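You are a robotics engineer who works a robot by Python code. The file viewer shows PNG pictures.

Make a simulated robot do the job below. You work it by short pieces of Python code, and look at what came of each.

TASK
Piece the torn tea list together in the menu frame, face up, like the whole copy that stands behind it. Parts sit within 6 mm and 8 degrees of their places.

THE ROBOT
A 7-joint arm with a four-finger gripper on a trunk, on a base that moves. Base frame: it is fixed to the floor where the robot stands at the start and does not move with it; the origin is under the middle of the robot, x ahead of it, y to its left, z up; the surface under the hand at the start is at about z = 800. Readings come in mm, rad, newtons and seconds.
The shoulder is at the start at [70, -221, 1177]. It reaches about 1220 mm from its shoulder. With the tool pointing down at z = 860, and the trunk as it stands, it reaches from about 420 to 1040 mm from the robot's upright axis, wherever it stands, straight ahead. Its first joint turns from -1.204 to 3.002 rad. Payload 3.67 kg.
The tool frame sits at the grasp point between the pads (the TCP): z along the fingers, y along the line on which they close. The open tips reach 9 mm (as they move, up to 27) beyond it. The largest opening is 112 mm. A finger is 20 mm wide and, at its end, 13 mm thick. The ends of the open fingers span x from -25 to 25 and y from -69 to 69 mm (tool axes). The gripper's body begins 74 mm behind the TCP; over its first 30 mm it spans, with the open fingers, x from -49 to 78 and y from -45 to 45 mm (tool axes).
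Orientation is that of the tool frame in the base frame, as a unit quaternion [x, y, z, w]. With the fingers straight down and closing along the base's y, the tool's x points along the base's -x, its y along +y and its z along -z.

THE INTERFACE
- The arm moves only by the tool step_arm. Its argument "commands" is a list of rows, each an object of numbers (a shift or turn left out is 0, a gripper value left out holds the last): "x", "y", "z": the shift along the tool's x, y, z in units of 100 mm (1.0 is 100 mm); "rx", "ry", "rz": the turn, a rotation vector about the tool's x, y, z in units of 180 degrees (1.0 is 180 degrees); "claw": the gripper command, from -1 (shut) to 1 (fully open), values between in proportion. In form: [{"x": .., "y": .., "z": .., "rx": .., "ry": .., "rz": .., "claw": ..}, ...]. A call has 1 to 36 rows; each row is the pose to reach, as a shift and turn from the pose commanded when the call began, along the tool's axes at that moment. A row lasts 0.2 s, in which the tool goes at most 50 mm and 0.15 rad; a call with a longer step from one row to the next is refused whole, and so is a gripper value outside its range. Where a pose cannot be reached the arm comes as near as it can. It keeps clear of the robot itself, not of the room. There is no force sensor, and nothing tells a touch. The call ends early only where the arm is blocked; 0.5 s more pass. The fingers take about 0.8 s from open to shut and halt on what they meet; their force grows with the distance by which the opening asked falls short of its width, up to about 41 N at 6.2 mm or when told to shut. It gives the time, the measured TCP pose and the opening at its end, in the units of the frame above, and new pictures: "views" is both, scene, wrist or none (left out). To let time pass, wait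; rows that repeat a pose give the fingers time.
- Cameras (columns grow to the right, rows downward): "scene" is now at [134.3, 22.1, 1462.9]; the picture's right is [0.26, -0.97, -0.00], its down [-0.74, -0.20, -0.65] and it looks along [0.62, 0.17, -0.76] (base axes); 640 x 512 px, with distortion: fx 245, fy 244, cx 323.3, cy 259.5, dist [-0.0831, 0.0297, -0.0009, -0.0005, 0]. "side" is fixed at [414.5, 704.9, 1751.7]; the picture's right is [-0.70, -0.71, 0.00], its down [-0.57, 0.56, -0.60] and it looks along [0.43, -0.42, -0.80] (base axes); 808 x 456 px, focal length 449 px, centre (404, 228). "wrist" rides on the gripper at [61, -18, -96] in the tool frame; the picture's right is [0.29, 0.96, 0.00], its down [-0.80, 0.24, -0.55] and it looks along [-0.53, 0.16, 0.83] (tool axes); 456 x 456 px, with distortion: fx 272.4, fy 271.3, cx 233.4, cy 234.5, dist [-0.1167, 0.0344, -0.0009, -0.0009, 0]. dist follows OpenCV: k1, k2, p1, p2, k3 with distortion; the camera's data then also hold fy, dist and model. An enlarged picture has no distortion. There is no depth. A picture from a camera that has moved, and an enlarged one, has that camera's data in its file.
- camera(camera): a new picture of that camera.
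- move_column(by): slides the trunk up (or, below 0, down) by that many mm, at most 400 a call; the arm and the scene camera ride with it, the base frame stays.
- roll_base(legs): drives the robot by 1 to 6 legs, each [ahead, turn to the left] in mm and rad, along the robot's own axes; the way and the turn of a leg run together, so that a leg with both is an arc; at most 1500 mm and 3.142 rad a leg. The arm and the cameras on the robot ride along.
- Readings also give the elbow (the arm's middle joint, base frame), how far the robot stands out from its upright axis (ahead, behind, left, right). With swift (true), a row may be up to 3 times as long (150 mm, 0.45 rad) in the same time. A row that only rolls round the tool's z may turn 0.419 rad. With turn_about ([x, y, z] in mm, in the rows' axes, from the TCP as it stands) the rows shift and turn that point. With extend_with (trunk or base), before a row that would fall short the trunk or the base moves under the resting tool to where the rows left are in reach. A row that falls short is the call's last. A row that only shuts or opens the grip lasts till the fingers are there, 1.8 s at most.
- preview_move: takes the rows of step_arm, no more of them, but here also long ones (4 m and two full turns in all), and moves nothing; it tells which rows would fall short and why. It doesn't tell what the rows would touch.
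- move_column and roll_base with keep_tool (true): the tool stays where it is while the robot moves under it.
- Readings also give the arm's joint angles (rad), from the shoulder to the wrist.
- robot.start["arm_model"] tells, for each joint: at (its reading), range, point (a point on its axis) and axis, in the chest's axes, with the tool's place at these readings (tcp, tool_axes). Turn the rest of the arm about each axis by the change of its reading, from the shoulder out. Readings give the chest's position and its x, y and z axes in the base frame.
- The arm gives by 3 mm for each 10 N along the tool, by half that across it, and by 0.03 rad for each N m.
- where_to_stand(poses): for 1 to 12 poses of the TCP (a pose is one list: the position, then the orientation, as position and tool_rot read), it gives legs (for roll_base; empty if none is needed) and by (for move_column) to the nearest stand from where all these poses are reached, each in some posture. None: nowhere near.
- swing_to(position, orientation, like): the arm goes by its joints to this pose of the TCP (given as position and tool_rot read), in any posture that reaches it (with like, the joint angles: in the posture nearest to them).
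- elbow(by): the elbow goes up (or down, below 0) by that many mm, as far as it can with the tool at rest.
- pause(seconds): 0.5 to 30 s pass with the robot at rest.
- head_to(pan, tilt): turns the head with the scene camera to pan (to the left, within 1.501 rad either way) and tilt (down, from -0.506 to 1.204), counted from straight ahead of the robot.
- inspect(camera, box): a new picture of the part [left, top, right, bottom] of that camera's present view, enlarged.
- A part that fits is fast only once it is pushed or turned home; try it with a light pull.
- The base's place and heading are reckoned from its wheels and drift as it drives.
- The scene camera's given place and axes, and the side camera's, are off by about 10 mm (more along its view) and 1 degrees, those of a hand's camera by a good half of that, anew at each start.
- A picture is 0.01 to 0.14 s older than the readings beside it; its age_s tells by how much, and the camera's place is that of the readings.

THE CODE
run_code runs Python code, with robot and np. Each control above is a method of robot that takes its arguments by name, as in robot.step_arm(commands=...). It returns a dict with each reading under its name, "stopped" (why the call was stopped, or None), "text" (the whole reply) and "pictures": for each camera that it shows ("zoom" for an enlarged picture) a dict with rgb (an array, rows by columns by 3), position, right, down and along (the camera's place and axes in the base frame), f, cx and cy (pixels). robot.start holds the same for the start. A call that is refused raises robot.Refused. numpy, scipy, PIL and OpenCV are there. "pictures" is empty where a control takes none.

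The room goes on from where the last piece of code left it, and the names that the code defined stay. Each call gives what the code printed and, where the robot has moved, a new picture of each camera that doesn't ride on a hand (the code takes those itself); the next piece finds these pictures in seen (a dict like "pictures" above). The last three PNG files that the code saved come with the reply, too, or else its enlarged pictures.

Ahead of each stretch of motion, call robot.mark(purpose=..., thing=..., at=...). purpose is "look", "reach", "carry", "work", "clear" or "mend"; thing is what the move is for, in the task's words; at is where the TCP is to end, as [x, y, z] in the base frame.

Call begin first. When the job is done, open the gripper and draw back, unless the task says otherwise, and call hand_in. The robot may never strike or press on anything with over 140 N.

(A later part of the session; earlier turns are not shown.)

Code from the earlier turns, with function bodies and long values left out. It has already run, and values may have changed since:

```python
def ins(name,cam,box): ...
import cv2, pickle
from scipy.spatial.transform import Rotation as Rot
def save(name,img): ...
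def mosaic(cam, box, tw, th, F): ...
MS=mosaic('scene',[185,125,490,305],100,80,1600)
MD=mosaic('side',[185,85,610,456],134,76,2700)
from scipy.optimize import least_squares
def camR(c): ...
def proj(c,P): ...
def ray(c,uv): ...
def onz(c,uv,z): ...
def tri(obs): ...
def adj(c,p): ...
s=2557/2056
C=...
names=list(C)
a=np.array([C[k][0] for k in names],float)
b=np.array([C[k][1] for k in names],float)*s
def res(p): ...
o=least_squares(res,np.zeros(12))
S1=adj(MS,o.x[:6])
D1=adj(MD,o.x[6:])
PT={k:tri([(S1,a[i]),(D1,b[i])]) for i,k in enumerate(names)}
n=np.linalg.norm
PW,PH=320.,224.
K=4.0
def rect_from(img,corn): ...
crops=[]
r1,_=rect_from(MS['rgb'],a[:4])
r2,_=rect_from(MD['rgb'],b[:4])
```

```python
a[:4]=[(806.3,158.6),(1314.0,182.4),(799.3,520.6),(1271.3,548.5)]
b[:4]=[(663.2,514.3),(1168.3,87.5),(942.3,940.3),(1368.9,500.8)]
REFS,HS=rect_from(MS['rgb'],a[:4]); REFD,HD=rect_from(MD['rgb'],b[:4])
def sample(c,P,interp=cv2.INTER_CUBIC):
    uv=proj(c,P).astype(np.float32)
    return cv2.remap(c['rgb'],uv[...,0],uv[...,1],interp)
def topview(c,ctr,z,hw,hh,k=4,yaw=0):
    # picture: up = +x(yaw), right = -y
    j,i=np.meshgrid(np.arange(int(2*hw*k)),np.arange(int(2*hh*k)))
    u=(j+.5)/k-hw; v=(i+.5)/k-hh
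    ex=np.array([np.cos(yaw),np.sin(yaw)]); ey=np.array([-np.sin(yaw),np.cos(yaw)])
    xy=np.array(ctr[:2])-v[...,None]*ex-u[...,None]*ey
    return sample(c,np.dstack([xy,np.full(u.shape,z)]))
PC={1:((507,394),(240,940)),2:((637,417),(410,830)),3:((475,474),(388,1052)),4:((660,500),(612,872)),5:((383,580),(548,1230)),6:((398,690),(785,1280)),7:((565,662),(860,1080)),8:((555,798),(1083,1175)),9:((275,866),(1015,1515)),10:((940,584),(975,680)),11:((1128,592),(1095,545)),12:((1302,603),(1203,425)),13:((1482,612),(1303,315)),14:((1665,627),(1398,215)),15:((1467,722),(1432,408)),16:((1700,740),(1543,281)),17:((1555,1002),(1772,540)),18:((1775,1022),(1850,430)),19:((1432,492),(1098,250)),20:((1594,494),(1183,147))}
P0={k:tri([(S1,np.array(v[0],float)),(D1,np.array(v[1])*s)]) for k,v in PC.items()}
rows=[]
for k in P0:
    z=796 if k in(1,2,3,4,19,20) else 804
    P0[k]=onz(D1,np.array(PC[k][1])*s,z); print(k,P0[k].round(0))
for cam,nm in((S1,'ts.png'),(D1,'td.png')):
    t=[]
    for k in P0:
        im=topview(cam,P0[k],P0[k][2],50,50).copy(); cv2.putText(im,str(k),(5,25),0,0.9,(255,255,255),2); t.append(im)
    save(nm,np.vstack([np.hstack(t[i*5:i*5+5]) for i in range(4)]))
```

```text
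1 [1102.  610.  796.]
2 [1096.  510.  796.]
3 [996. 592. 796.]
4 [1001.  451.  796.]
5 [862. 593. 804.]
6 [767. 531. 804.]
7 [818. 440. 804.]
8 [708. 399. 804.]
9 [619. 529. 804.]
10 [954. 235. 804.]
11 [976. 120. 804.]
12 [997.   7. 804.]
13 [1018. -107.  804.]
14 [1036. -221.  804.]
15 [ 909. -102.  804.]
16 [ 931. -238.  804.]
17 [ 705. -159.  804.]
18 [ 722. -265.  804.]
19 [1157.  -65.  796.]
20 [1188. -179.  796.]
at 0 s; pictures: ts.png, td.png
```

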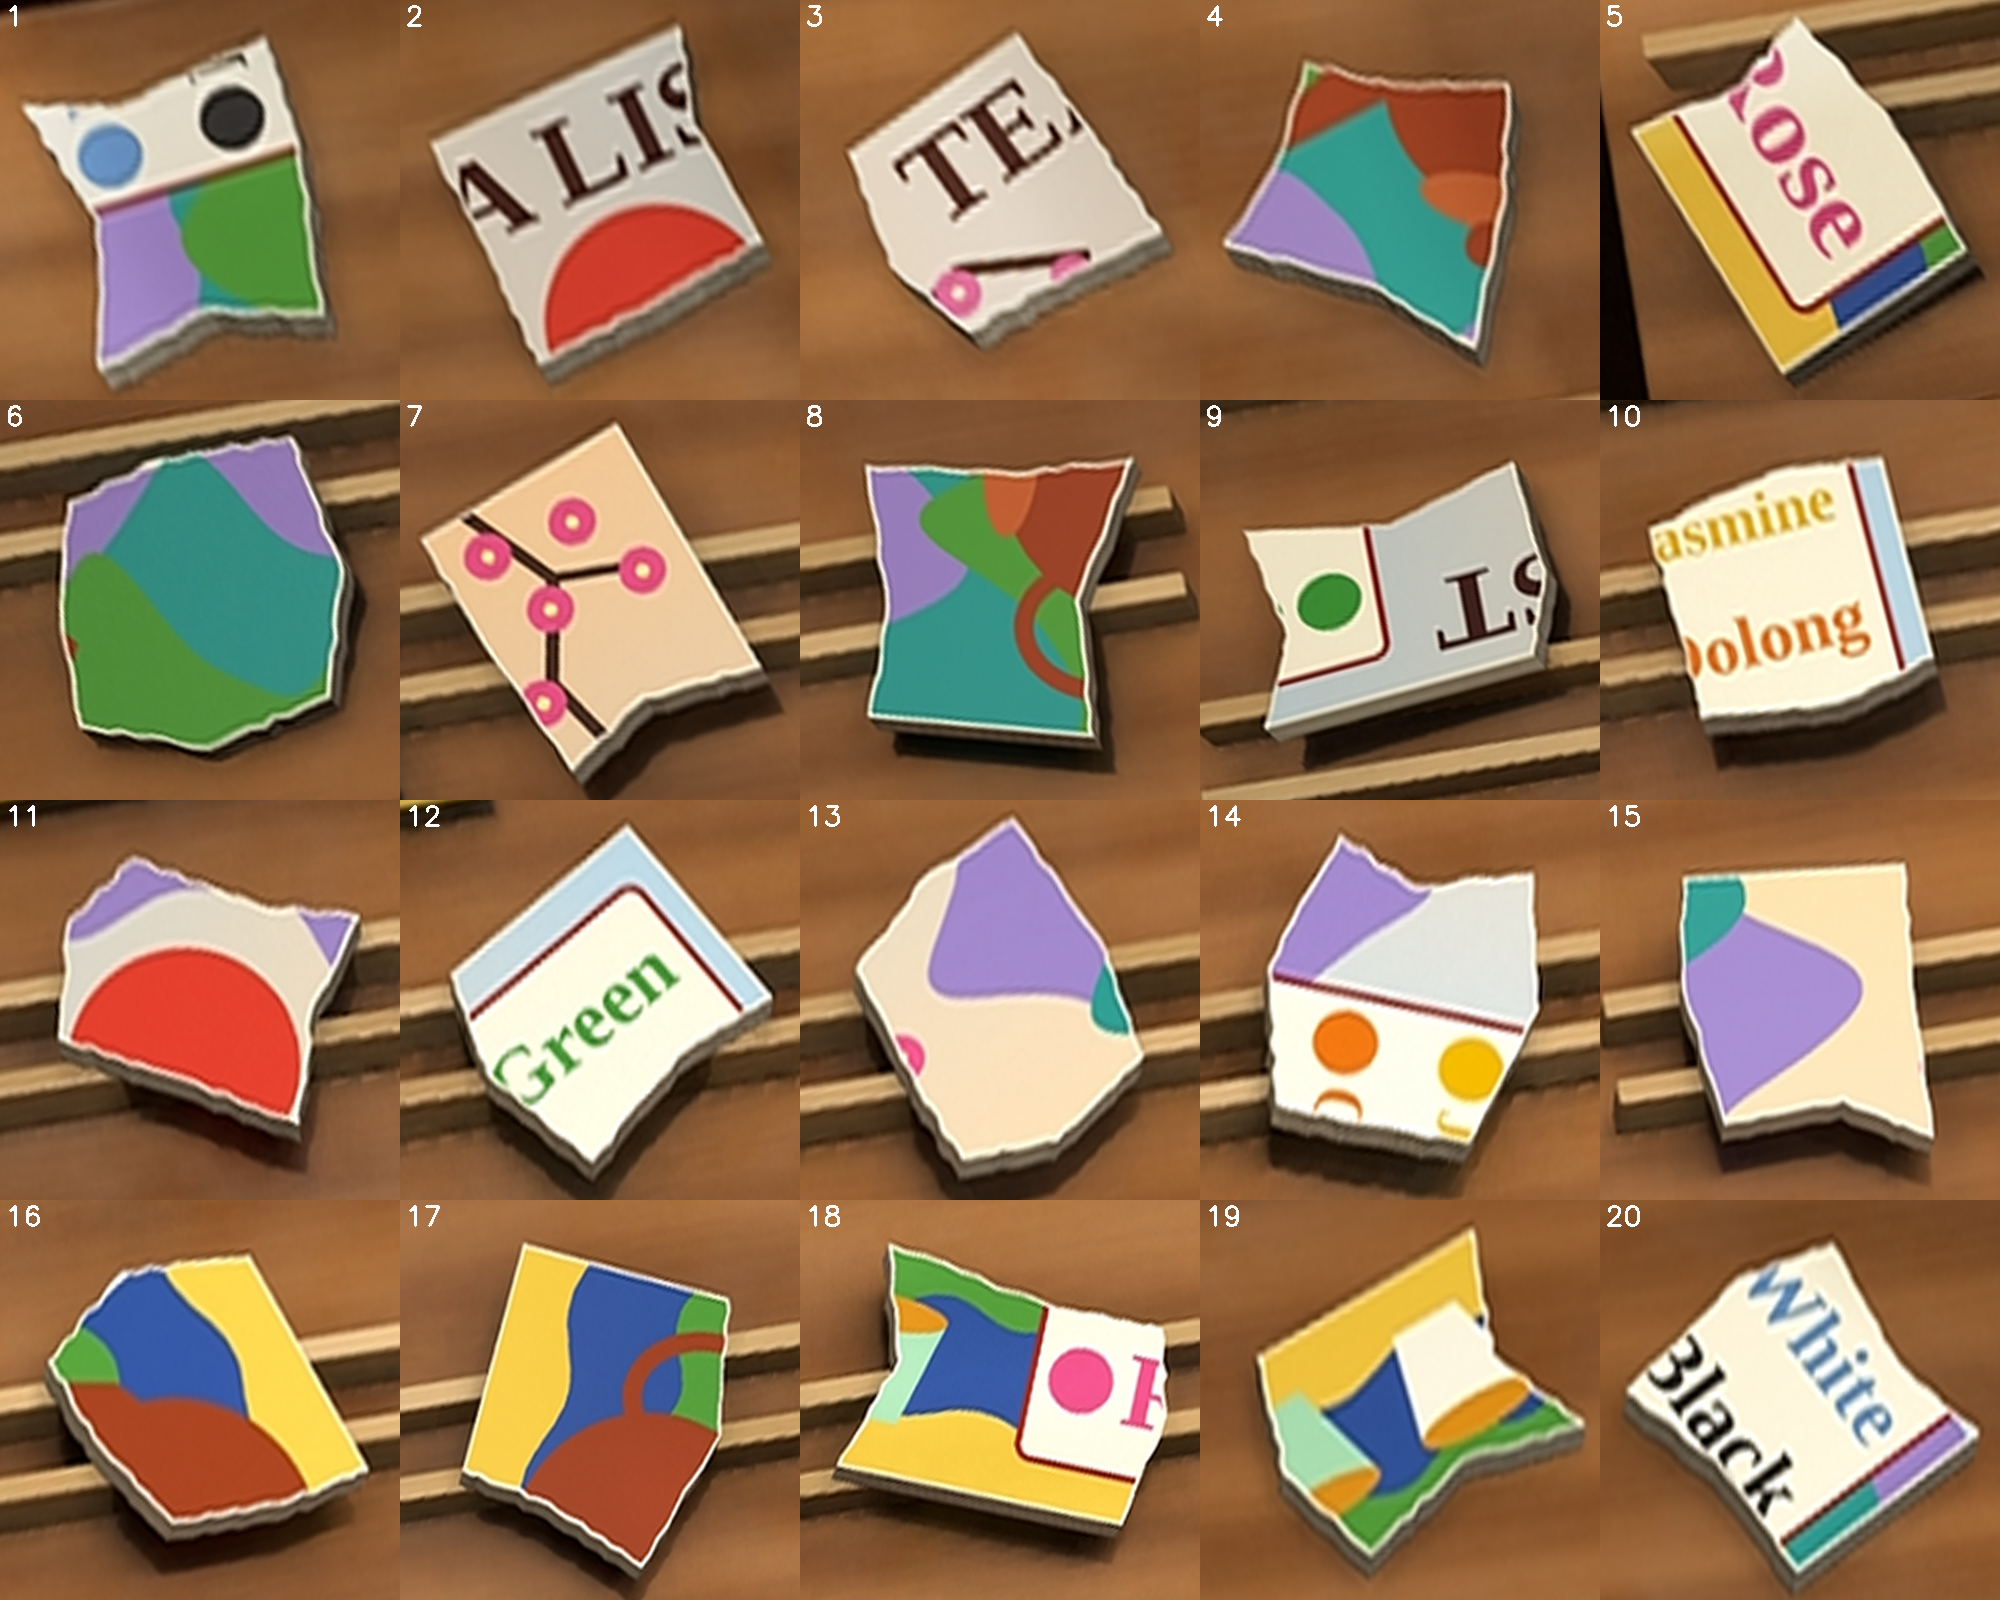

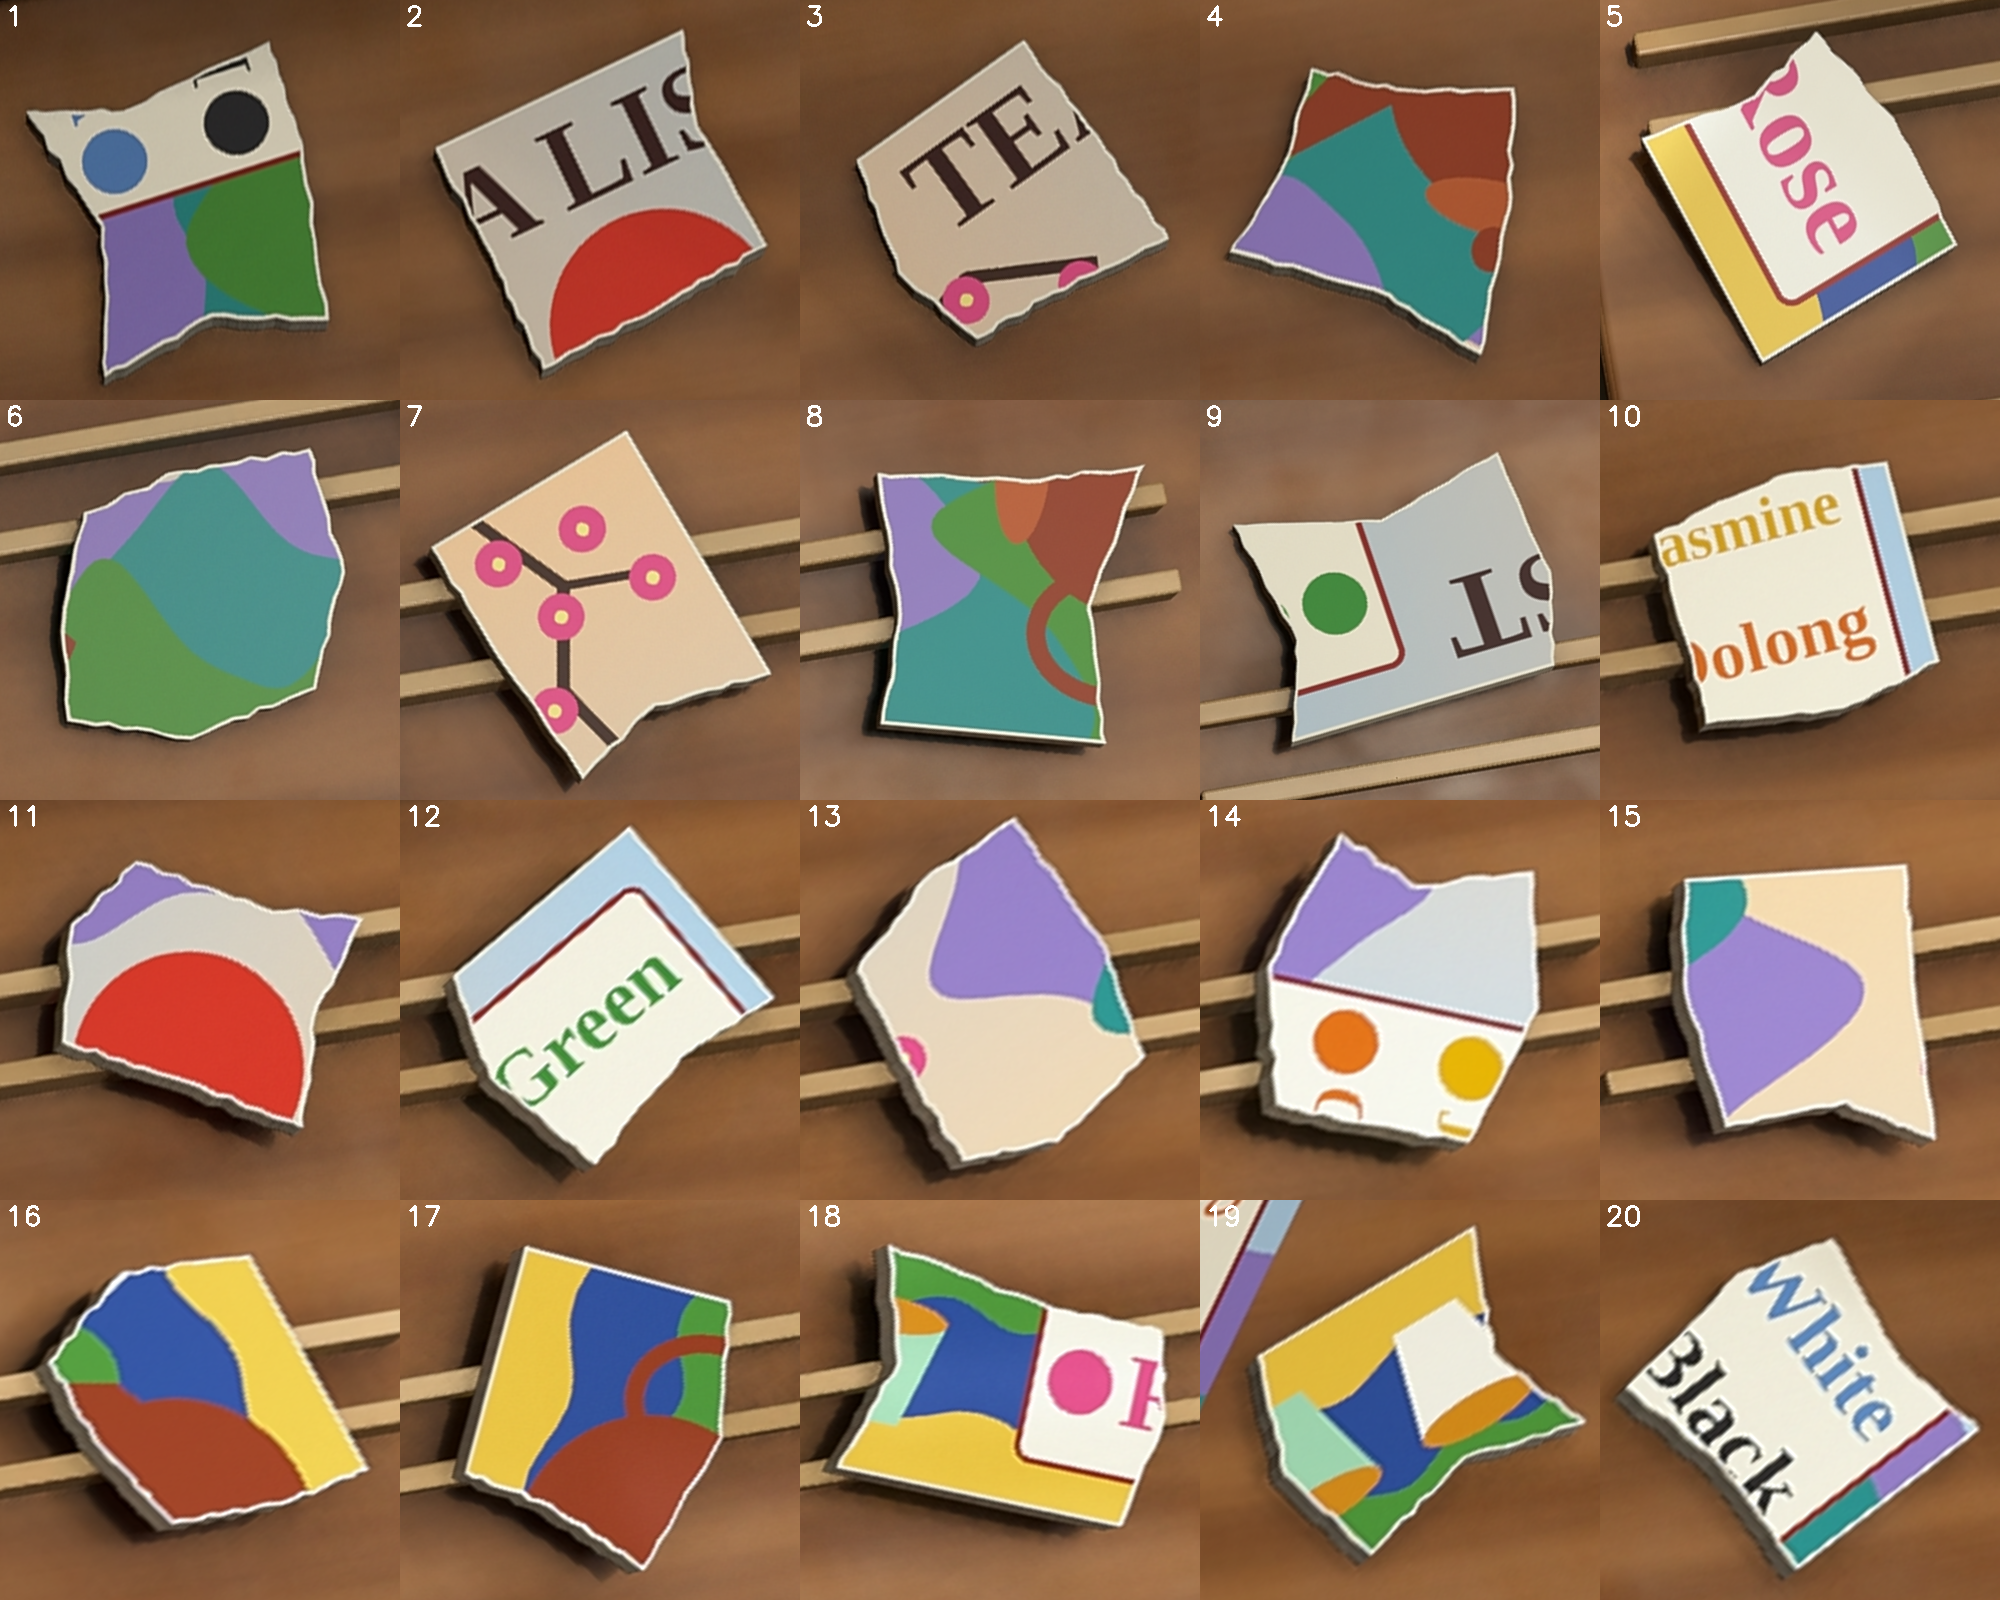

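```python
POLY={1:[(27,111),(122,111),(269,43),(303,165),(328,319),(212,320),(105,377),(100,222)],
2:[(436,149),(683,31),(692,125),(766,245),(546,368),(490,262)],
3:[(858,161),(1024,42),(1090,140),(1168,236),(977,339),(898,272)],
4:[(1311,70),(1400,88),(1514,89),(1511,205),(1481,351),(1385,290),(1232,250),(1290,160)],
5:[(1644,139),(1735,105),(1816,33),(1885,105),(1956,243),(1763,361)],
6:[(84,513),(170,472),(310,450),(343,570),(316,688),(190,739),(66,719),(62,620)],
7:[(432,549),(626,432),(770,674),(650,708),(583,776),(505,665)],
8:[(878,474),(1010,479),(1142,467),(1092,598),(1104,741),(882,722),(896,605)],
9:[(1234,526),(1382,520),(1497,453),(1545,555),(1553,664),(1293,742),(1295,636)],
10:[(1657,534),(1770,480),(1886,463),(1938,661),(1840,705),(1703,723),(1690,640)],
11:[(137,862),(245,905),(361,920),(318,1010),(301,1125),(64,1043),(71,922)],
12:[(455,978),(630,828),(773,997),(680,1060),(596,1161),(488,1080)],
13:[(1014,819),(1090,930),(1144,1055),(1060,1138),(962,1161),(858,970),(920,885)],
14:[(1341,835),(1420,885),(1532,872),(1537,1005),(1468,1141),(1274,1102),(1271,965)],
15:[(1685,881),(1906,866),(1915,1000),(1934,1137),(1845,1104),(1726,1121),(1687,990)],
16:[(53,1363),(125,1275),(249,1256),(367,1469),(280,1503),(175,1521),(105,1445)],
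17:[(526,1248),(731,1302),(723,1437),(643,1567),(560,1510),(468,1473)],
18:[(890,1246),(1015,1300),(1162,1329),(1162,1420),(1122,1524),(838,1465),(896,1365)],
19:[(1259,1358),(1473,1227),(1495,1350),(1583,1421),(1465,1458),(1372,1552),(1285,1470)],
20:[(1832,1241),(1890,1340),(1977,1428),(1798,1567),(1720,1470),(1628,1390),(1715,1295)]}
GRID=[[7,3,2,9,12],[15,13,11,14,10],[8,4,6,1,20],[17,16,19,18,5]]
CELL={k:(i,j) for i,r_ in enumerate(GRID) for j,k in enumerate(r_)}
PW3={}; PUV={}
for k,p in POLY.items():
    p=np.array(p,float)-[((k-1)%5)*400,((k-1)//5)*400]
    u=(p[:,0]+.5)/4-50; v=(p[:,1]+.5)/4-50
    PW3[k]=np.c_[P0[k][0]-v,P0[k][1]-u,np.full(len(u),P0[k][2])]; PUV[k]=proj(D1,PW3[k])
REF=REFS.copy()
from matplotlib.path import Path
```

```text
Traceback (most recent call last):
  File "code8", line 30, in <module>
    from matplotlib.path import Path
ModuleNotFoundError: No module named 'matplotlib'
at 0 s; pictures: none, as the robot has not moved
```

```python
import time
t0=time.time()
def Rz(a): return Rot.from_rotvec([0,0,a]).as_matrix()
# sheet coordinates: X right, Y up (mm), origin at the sheet's centre
def ref_px(XY): XY=np.asarray(XY,float); return np.stack([(XY[...,0]+PW/2)*K-0.5,(PH/2-XY[...,1])*K-0.5],-1)
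def px_ref(uv): uv=np.asarray(uv,float); return np.stack([(uv[...,0]+.5)/K-PW/2,PH/2-(uv[...,1]+.5)/K],-1)
POSE={}; OUT={}
refsm=cv2.copyMakeBorder(cv2.resize(REFD,None,fx=.25,fy=.25,interpolation=cv2.INTER_AREA),60,60,60,60,cv2.BORDER_REPLICATE).astype(np.float32)
refsm2=cv2.copyMakeBorder(cv2.resize(REFS,None,fx=.25,fy=.25,interpolation=cv2.INTER_AREA),60,60,60,60,cv2.BORDER_REPLICATE).astype(np.float32)
for k in POLY:
    i,j=CELL[k]; tv=topview(D1,P0[k],P0[k][2],50,50); p=np.array(POLY[k],float)-[((k-1)%5)*400,((k-1)//5)*400]
    m=np.zeros((400,400),np.uint8); cv2.fillPoly(m,[p.astype(np.int32)],255); m=cv2.erode(m,np.ones((13,13)))
    tv=cv2.resize(tv,(100,100),interpolation=cv2.INTER_AREA).astype(np.float32); m=cv2.resize(m,(100,100),interpolation=cv2.INTER_AREA)
    cx,cy=60+32+64*j,60+28+56*i; win=refsm2[cy-68:cy+68,cx-68:cx+68]; best=(-9,)
    for ang in range(0,360,2):
        M=cv2.getRotationMatrix2D((49.5,49.5),ang,1); t=cv2.warpAffine(tv,M,(100,100)); mm=(cv2.warpAffine(m,M,(100,100))>200).astype(np.uint8)
        r=np.nan_to_num(cv2.matchTemplate(win,t,cv2.TM_CCOEFF_NORMED,mask=mm),nan=-1,posinf=-1,neginf=-1); _,mx,_,loc=cv2.minMaxLoc(r)
        if mx>best[0]: best=(mx,ang,loc)
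    mx,ang,loc=best
    c=np.array([cx-68+loc[0]+50-60-PW/2, PH/2-(cy-68+loc[1]+50-60)])
    # top view: right=-y (angle -90); the piece turned by ang ccw is upright
    yaw=np.radians(-90-ang); R=Rz(yaw)
    POSE[k]=(R,P0[k]-R@np.r_[c,0]); OUT[k]=((PW3[k]-POSE[k][1])@R)[:,:2]
    print(k,round(mx,3),ang,c)
print(time.time()-t0)
```

```text
1 0.975 252 [ 64. -32.]
2 0.975 334 [-5. 82.]
3 0.943 324 [-65.  82.]
4 0.998 194 [-68. -28.]
5 0.894 60 [130. -85.]
6 0.984 354 [ -2. -30.]
7 0.961 60 [-127.   84.]
8 0.989 274 [-126.  -29.]
9 0.903 162 [64. 84.]
10 0.953 346 [130.  27.]
11 0.995 204 [ 1. 30.]
12 0.973 320 [126.  83.]
13 0.984 232 [-64.  25.]
14 0.96 102 [67. 28.]
15 0.986 88 [-128.   26.]
16 0.985 242 [-65. -84.]
17 0.99 104 [-128.  -84.]
18 0.982 12 [ 61. -87.]
19 0.983 150 [ -1. -84.]
20 0.903 54 [126. -28.]
61.74806451797485
at 0 s; pictures: none, as the robot has not moved
```

```python
def lift(pose,XY): XY=np.asarray(XY,float); return XY[...,0:1]*pose[0][:,0]+XY[...,1:2]*pose[0][:,1]+pose[1]
def back(c,pose,uv):
    d=ray(c,uv); nrm=pose[0][:,2]; t=((pose[1]-c['position'])@nrm)/(d@nrm); return ((c['position']+d*t[...,None]-pose[1])@pose[0])[...,:2]
class Tpl:
    def __init__(s,img,mask,x0,y0,k):  # x0,y0: sheet coords of the top-left corner
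        s.img=img.astype(np.float32); s.mask=mask; s.k=k; h,w=mask.shape
        j,i=np.meshgrid(np.arange(w),np.arange(h)); s.XY=np.dstack([x0+(j+.5)/k,y0-(i+.5)/k]); s.x0=x0; s.y0=y0
        m=mask>0; s.c=s.XY[m].mean(0); s.h=(s.XY[m].max(0)-s.XY[m].min(0))/2*0.8
        s.ctrl=s.c+s.h*np.array([[-1,-1],[1,-1],[1,1],[-1,1]])
def polymask(poly,x0,y0,w,h,k,er=0):
    m=np.zeros((h*4,w*4),np.uint8); p=np.c_[(poly[:,0]-x0)*k*4-.5,(y0-poly[:,1])*k*4-.5]
    cv2.fillPoly(m,[np.round(p*16).astype(np.int32)],255,shift=4)
    if er>0: m=(cv2.distanceTransform(m,cv2.DIST_L2,5)>er*k*4).astype(np.uint8)*255
    if er<0: m=(cv2.distanceTransform(255-m,cv2.DIST_L2,5)<-er*k*4).astype(np.uint8)*255
    return (cv2.resize(m,(w,h),interpolation=cv2.INTER_AREA)>127).astype(np.uint8)
def ref_tpl(poly,er=1.8,k=3,ref=None):
    ref=REF if ref is None else ref
    x0,y0=np.floor(poly[:,0].min())-3,np.ceil(poly[:,1].max())+3; w=int((poly[:,0].max()+3-x0)*k); h=int((y0-poly[:,1].min()+3)*k)
    m=polymask(poly,x0,y0,w,h,k,er); j,i=np.meshgrid(np.arange(w),np.arange(h)); XY=np.dstack([x0+(j+.5)/k,y0-(i+.5)/k])
    uv=ref_px(XY).astype(np.float32); m&=((np.abs(XY[...,0])<PW/2-1)&(np.abs(XY[...,1])<PH/2-1)).astype(np.uint8)
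    return Tpl(cv2.remap(ref,uv[...,0],uv[...,1],cv2.INTER_LINEAR,borderMode=cv2.BORDER_REPLICATE),m,x0,y0,k)
def nblur(img,m,sg):
    m=m.astype(np.float32); return cv2.GaussianBlur(img*m[...,None],(0,0),sg)/np.maximum(cv2.GaussianBlur(m,(0,0),sg),1e-3)[...,None]
def Hof(T,d): return cv2.getPerspectiveTransform(np.float32(T.ctrl-T.c),np.float32(T.ctrl-T.c+d.reshape(4,2)))
def Happly(T,H,XY):
    q=XY-T.c; w=q@H[2,:2]+H[2,2]; return (q@H[:2,:2].T+H[:2,2])/w[...,None]+T.c
def align(c,pose,T,sigs=(2,1,0.5),its=5,valid=None):
    """homography (as 4 control points) that lays view c on template T; returns rays' pixels and their weight"""
    d=np.zeros(8); q=T.XY-T.c
    B=np.stack([(Happly(T,Hof(T,np.eye(8)[i]*.1),T.XY)-T.XY)/.1 for i in range(8)],-1)
    Gm=np.zeros((8,3)); Gm[0::2,0]=1; Gm[1::2,1]=1; Gm[0::2,2]=-(T.ctrl-T.c)[:,1]/30; Gm[1::2,2]=(T.ctrl-T.c)[:,0]/30
    Pn=np.eye(8)-Gm@np.linalg.pinv(Gm)
    hh,ww=c['rgb'].shape[:2]
    for si,sg in enumerate(sigs):
        for it in range(its):
            uv=proj(c,lift(pose,Happly(T,Hof(T,d),T.XY))).astype(np.float32)
            m=(T.mask>0)&(uv[...,0]>2)&(uv[...,1]>2)&(uv[...,0]<ww-3)&(uv[...,1]<hh-3)
            if c.get('ok') is not None: m&=cv2.remap(c['ok'],uv[...,0],uv[...,1],cv2.INTER_NEAREST)>0
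            if valid is not None: m&=valid
            if m.sum()<0.15*(T.mask>0).sum(): return None
            I=nblur(cv2.remap(c['rgb'],uv[...,0],uv[...,1],cv2.INTER_LINEAR).astype(np.float32),m,sg*T.k); Tb=nblur(T.img,m,sg*T.k)
            A=np.c_[Tb[m]/100,np.ones(m.sum()),q[m]/30]; lam=np.diag([1,1,1,0,0,0])*1e-4*m.sum()
            th=np.linalg.solve(A.T@A+lam,A.T@I[m]); r=I[m]-A@th
            sc=max(1.5*np.median(np.abs(r)),1.5); w=1/np.sqrt(1+(np.linalg.norm(r,axis=1)/(4*sc))**2)
            Aw=A*w[:,None]; th=np.linalg.solve(Aw.T@Aw+lam,Aw.T@(I[m]*w[:,None])); r=I[m]-A@th
            Fm=0.5*(I+Tb@(th[:3]/100)); gy,gx=np.gradient(Fm,axis=(0,1)); gx=gx[m]*T.k; gy=-gy[m]*T.k
            Bm=B[m]; J=(gx[:,:,None]*Bm[:,None,0,:]+gy[:,:,None]*Bm[:,None,1,:])*w[:,None,None]
            Jf=J.reshape(len(J),-1); Jf=Jf-Aw@np.linalg.solve(Aw.T@Aw+lam,Aw.T@Jf); J=Jf.reshape(-1,8)
            N=J.T@J; reg=Pn*np.trace(N)/8*(0.2 if si==0 and len(sigs)>1 else 0.002)
            st=-np.linalg.solve(N+reg+1e-6*np.eye(8),J.T@(r*w[:,None]).ravel()+reg@d); d+=np.clip(st,-2*sg-.5,2*sg+.5)
            if np.abs(st).max()<0.02: break
    fit=1-(r**2).sum()/((I[m]-I[m].mean(0))**2).sum()
    Cv=np.linalg.inv(N/((r*w[:,None])**2).mean()/(4*np.pi*(sg*T.k)**2*3)+1e-4*np.eye(8))+np.eye(8)*0.08**2
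    return dict(uv=proj(c,lift(pose,T.ctrl+d.reshape(4,2))),XY=T.ctrl,L=np.linalg.cholesky(np.linalg.inv(Cv)).T,fit=fit,d=d,frac=m.sum()/(T.mask>0).sum(),sd=np.sqrt(np.diag(Cv)))
def ores(c,pose,o,sc=1.): return o['L']@(back(c,pose,o['uv'])/sc-o['XY']).ravel()
def padj(pose,p,ctr):
    c=lift(pose,ctr); R=Rot.from_rotvec(p[3:6]).as_matrix()@pose[0]; return (R,c+p[:3]-R@np.r_[ctr,0])
TR={k:ref_tpl(OUT[k]) for k in OUT}
OB={}
t0=time.time()
for k in OUT:
    for nm,c in(('S',S1),('D',D1)):
        OB[k,nm]=align(c,POSE[k],TR[k],sigs=(3,1.5,0.6),its=7)
    print(k,[(round(OB[k,n_]['fit'],3),OB[k,n_]['sd'].max().round(2),np.abs(OB[k,n_]['d']).max().round(1)) for n_ in 'SD'])
print(time.time()-t0)
```

```text
1 [(np.float64(0.984), np.float64(0.18), np.float64(2.3)), (np.float64(0.994), np.float64(0.11), np.float64(0.9))]
2 [(np.float64(0.987), np.float64(0.1), np.float64(1.9)), (np.float64(0.995), np.float64(0.09), np.float64(0.7))]
3 [(np.float64(0.978), np.float64(0.1), np.float64(2.5)), (np.float64(0.993), np.float64(0.08), np.float64(0.7))]
4 [(np.float64(0.995), np.float64(0.22), np.float64(2.1)), (np.float64(0.999), np.float64(0.13), np.float64(0.4))]
5 [(np.float64(0.838), np.float64(0.34), np.float64(6.4)), (np.float64(0.982), np.float64(0.12), np.float64(2.0))]
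6 [(np.float64(0.986), np.float64(0.14), np.float64(4.1)), (np.float64(0.988), np.float64(0.14), np.float64(1.5))]
7 [(np.float64(0.996), np.float64(0.09), np.float64(3.5)), (np.float64(0.996), np.float64(0.09), np.float64(0.8))]
8 [(np.float64(0.996), np.float64(0.14), np.float64(3.7)), (np.float64(0.998), np.float64(0.14), np.float64(0.9))]
9 [(np.float64(0.994), np.float64(0.09), np.float64(5.7)), (np.float64(0.996), np.float64(0.09), np.float64(1.7))]
10 [(np.float64(0.984), np.float64(0.09), np.float64(1.9)), (np.float64(0.992), np.float64(0.08), np.float64(0.7))]
11 [(np.float64(0.997), np.float64(0.12), np.float64(2.1)), (np.float64(0.998), np.float64(0.11), np.float64(1.1))]
12 [(np.float64(0.981), np.float64(0.13), np.float64(0.8)), (np.float64(0.988), np.float64(0.1), np.float64(0.5))]
13 [(np.float64(0.997), np.float64(0.15), np.float64(0.7)), (np.float64(0.998), np.float64(0.13), np.float64(1.0))]
14 [(np.float64(0.979), np.float64(0.2), np.float64(0.7)), (np.float64(0.979), np.float64(0.2), np.float64(0.8))]
15 [(np.float64(0.997), np.float64(0.18), np.float64(1.6)), (np.float64(0.998), np.float64(0.16), np.float64(1.2))]
16 [(np.float64(0.998), np.float64(0.22), np.float64(1.2)), (np.float64(0.998), np.float64(0.25), np.float64(0.9))]
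17 [(np.float64(0.997), np.float64(0.13), np.float64(1.5)), (np.float64(0.996), np.float64(0.15), np.float64(1.0))]
18 [(np.float64(0.995), np.float64(0.1), np.float64(0.7)), (np.float64(0.994), np.float64(0.1), np.float64(0.4))]
19 [(np.float64(0.99), np.float64(0.12), np.float64(0.8)), (np.float64(0.994), np.float64(0.1), np.float64(1.0))]
20 [(np.float64(0.961), np.float64(0.1), np.float64(0.8)), (np.float64(0.968), np.float64(0.09), np.float64(1.3))]
25.261143445968628
at 0 s; pictures: none, as the robot has not moved
```

```python
np.set_printoptions(suppress=True,linewidth=180)
ex=PT['cTR']-PT['cTL']+PT['cBR']-PT['cBL']; ex/=n(ex); ey=PT['cTL']-PT['cBL']+PT['cTR']-PT['cBR']; ey-=ex*(ey@ex); ey/=n(ey)
POSE['copy']=(np.c_[ex,ey,np.cross(ex,ey)],(PT['cTL']+PT['cTR']+PT['cBL']+PT['cBR'])/4)
TR['copy']=ref_tpl(np.array([[-160,-112],[160,-112],[160,112],[-160,112.]]),k=2)
for nm,c in(('S',S1),('D',D1)): OB['copy',nm]=align(c,POSE['copy'],TR['copy'],sigs=(2,0.7)); print(OB['copy',nm]['fit'],OB['copy',nm]['d'].round(2))
TILT=[5,6,9]; ONTAB=[1,2,3,4,19,20]; ONRAIL=[k for k in range(1,21) if k not in TILT+ONTAB]
keys=list(range(1,21))+['copy']
def unpack(p):
    cams={'S':adj(MS,p[:6]),'D':adj(MD,p[6:12])}
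    return cams,{k:padj(POSE[k],p[16+6*i:22+6*i],TR[k].c) for i,k in enumerate(keys)}
def res(p):
    cams,ps=unpack(p); r=[p[:12]/np.array([6,6,6,.01,.01,.01]*2)]
    for (k,nm),o in OB.items(): r.append(ores(cams[nm],ps[k],o,np.array([1+(p[14] if k=='copy' else 0),1+p[15]+(p[14] if k=='copy' else 0)])))
    for k in ONTAB+ONRAIL:
        r.append(ps[k][0][:2,2]/0.003); r.append([(lift(ps[k],TR[k].c)[2]-(796+p[12] if k in ONTAB else 804+p[13]))/0.1])
    return np.concatenate(r)
x0=np.zeros(16+6*21); x0[:12]=o.x
for rep in range(2):
    sol=least_squares(res,x0,loss='soft_l1',x_scale='jac',max_nfev=25)
    cams,ps=unpack(sol.x); POSE.update(ps); S1,D1=cams['S'],cams['D']; x0=sol.x.copy(); x0[16:]=0
    print(sol.x[:16].round(4),sol.cost,len(sol.fun))
    for k in range(1,21):
        OUT[k]=back(D1,POSE[k],PUV[k]); TR[k]=ref_tpl(OUT[k])
        if rep==0:
            for nm,c in(('S',S1),('D',D1)): OB[k,nm]=align(c,POSE[k],TR[k],sigs=(1.5,0.6),its=6)
for k in keys: print(k,lift(POSE[k],TR[k].c).round(1),POSE[k][0][:,2].round(3),round(np.degrees(np.arctan2(POSE[k][0][1,0],POSE[k][0][0,0])),1),[round(float(n(ores(cams[nm],POSE[k],OB[k,nm]))),1) for nm in 'SD'])
def assemble(c,k_=6,er=-1.2):
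    W,H=int((PW+8)*k_),int((PH+8)*k_); j,i=np.meshgrid(np.arange(W),np.arange(H)); XY=np.dstack([-PW/2-4+(j+.5)/k_,PH/2+4-(i+.5)/k_])
    out=np.zeros((H,W,3),np.uint8)
    for k in range(1,21):
        m=polymask(OUT[k],-PW/2-4,PH/2+4,W,H,k_,er)>0
        out=np.maximum(out,sample(c,lift(POSE[k],XY))*m[...,None])
    return out
save('asm.png',assemble(D1))
```

```text
0.9998174139023706 [-1.25 -0.6   0.76 -0.55  0.75  1.14 -1.21  1.04]
0.9779098167015564 [-0.53 -1.24  1.16 -0.89  1.44  0.12 -0.38 -0.33]
[ 2.7204  0.1516 -2.7588 -0.0085  0.0009 -0.0054 -1.6383  0.1115  1.7832  0.0037  0.0025  0.0015  0.2044  1.1178  0.0049  0.0032] 423.1046307131518 399
[ 2.1078  0.5045 -4.051  -0.0062 -0.0035 -0.0042 -2.1054 -0.5142  4.053   0.0049  0.0016  0.0005  7.3365  7.2337  0.0008  0.0011] 99.17855250341682 399
1 [1096.5  610.2  803.4] [0.003 0.001 1.   ] 17.5 [3.2, 3.3]
2 [1092.5  510.4  803.3] [-0.001 -0.     1.   ] -64.5 [2.8, 2.5]
3 [993.  591.8 803.3] [ 0.001 -0.001  1.   ] -54.5 [2.3, 2.8]
4 [999.2 451.9 803.3] [-0.001 -0.001  1.   ] 76.1 [3.6, 3.3]
5 [862.2 592.  808.2] [-0.133 -0.02   0.991] -149.5 [3.0, 2.1]
6 [766.9 530.6 808.3] [-0.152 -0.023  0.988] -83.3 [3.4, 4.3]
7 [815.8 441.8 811.2] [-0.001 -0.001  1.   ] -149.1 [2.0, 2.8]
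8 [706.4 400.4 811.2] [-0.002 -0.     1.   ] -5.0 [1.1, 2.4]
9 [618.7 526.6 808.7] [0.159 0.026 0.987] 106.4 [2.9, 3.4]
10 [952.5 237.7 811.2] [-0.001 -0.001  1.   ] -75.3 [1.1, 1.9]
11 [975.9 121.9 811.3] [-0.002 -0.002  1.   ] 66.8 [2.9, 5.5]
12 [994.7   9.1 811.2] [-0.    -0.001  1.   ] -49.7 [2.4, 2.9]
13 [1013.7 -103.4  811.2] [-0.001  0.     1.   ] 37.0 [2.5, 4.2]
14 [1033.  -217.   811.2] [ 0.001 -0.001  1.   ] 168.0 [2.3, 4.2]
15 [907.9 -99.8 811.1] [-0.002  0.002  1.   ] -176.4 [2.0, 2.5]
16 [ 929.3 -234.9  811.2] [ 0. -0.  1.] 29.0 [2.8, 2.5]
17 [ 703.  -155.8  811.3] [-0.001 -0.     1.   ] 165.1 [3.2, 2.8]
18 [ 719.4 -263.3  811.3] [ 0.    -0.002  1.   ] -101.8 [1.9, 4.0]
19 [1153.3  -61.1  803.4] [-0.002 -0.004  1.   ] 121.0 [2.5, 7.9]
20 [1182.8 -174.8  803.3] [ 0.    -0.001  1.   ] -142.5 [1.4, 1.4]
copy [1082.2  202.9  902.1] [-0.854 -0.145  0.499] -80.3 [5.6, 5.0]
at 0 s; pictures: asm.png
```

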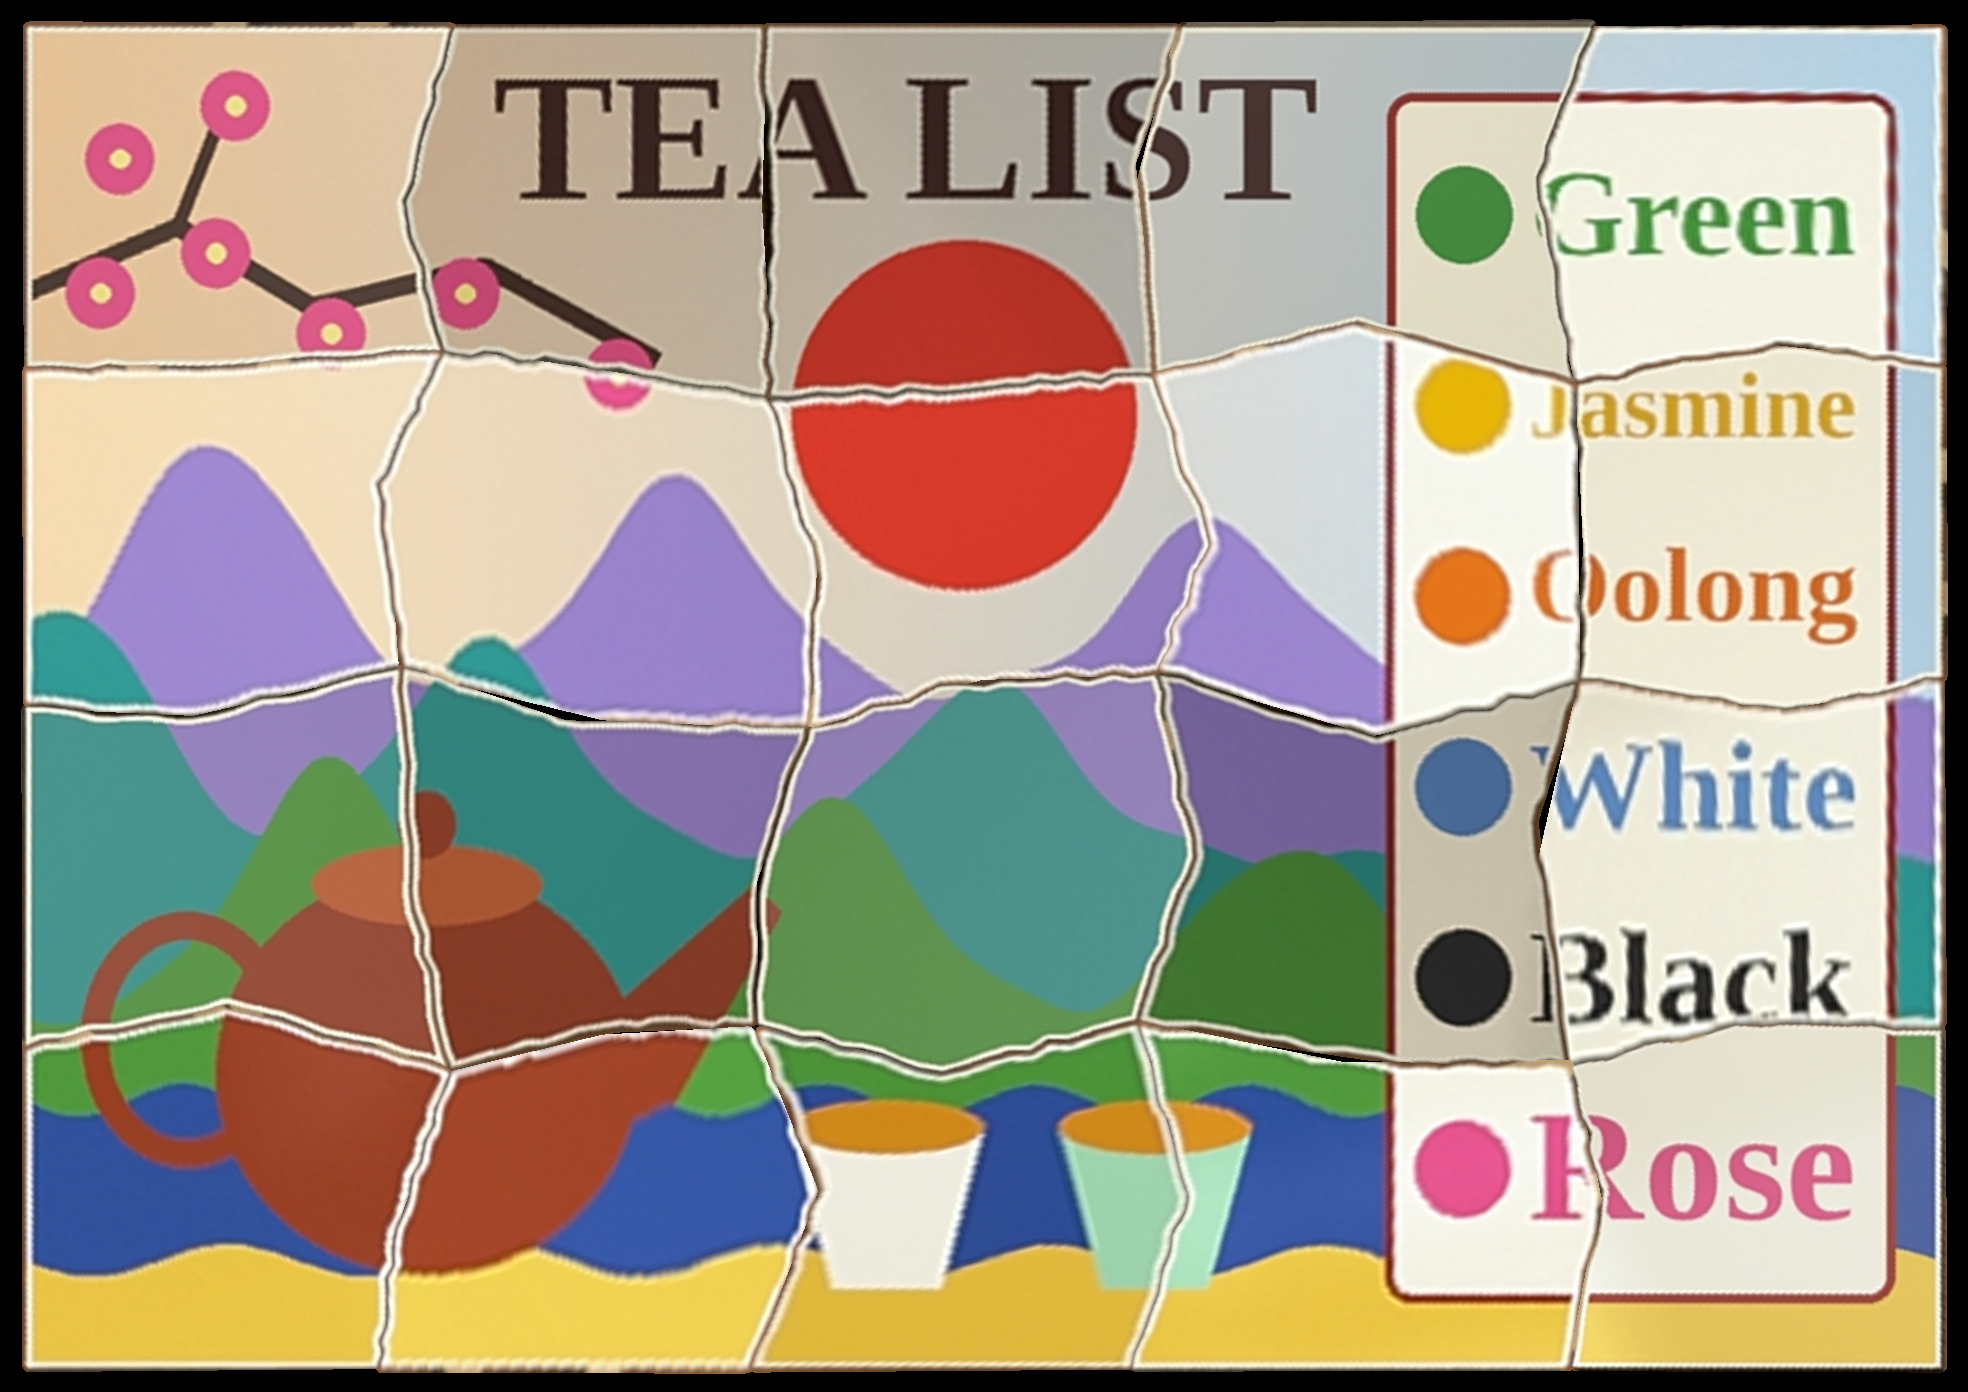

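```python
def crop(img,p,r=30,z=8,marks=()):
    x,y=int(round(p[0])),int(round(p[1])); c=cv2.resize(np.ascontiguousarray(img[y-r:y+r,x-r:x+r]),None,fx=z,fy=z,interpolation=cv2.INTER_CUBIC)
    c=(255*(c/255.)**0.6).astype(np.uint8)
    for m in marks: cv2.drawMarker(c,(int((m[0]-x+r+.5)*z),int((m[1]-y+r+.5)*z)),(0,255,0),cv2.MARKER_CROSS,10,1)
    cv2.putText(c,f'{x-r},{y-r}',(3,15),0,0.5,(255,255,0),1)
    return c
ii=[names.index(k) for k in('iTL','iTR','iBL','iBR')]
save('fc.png',np.vstack([np.hstack([crop(MS['rgb'],a[i]) for i in ii]),np.hstack([crop(MD['rgb'],b[i]) for i in ii])]))
ii=[names.index(k) for k in('fTL','fTR','fBL','fBR')]
save('fo.png',np.vstack([np.hstack([crop(MS['rgb'],a[i]) for i in ii]),np.hstack([crop(MD['rgb'],b[i]) for i in ii])]))
for i,k in enumerate(names[4:12]): print(k,tri([(S1,a[i+4]),(D1,b[i+4])]).round(1))
```

```text
fTL [859.  344.3 814.8]
fTR [919.8 -15.4 814.6]
fBL [596.  300.  815.6]
fBR [655.  -58.2 816. ]
iTL [839.9 319.  813.5]
iTR [893.8   2.  813.6]
iBL [620.5 282.3 814.8]
iBR [673.1 -33.4 815.6]
at 0 s; pictures: fc.png, fo.png
```

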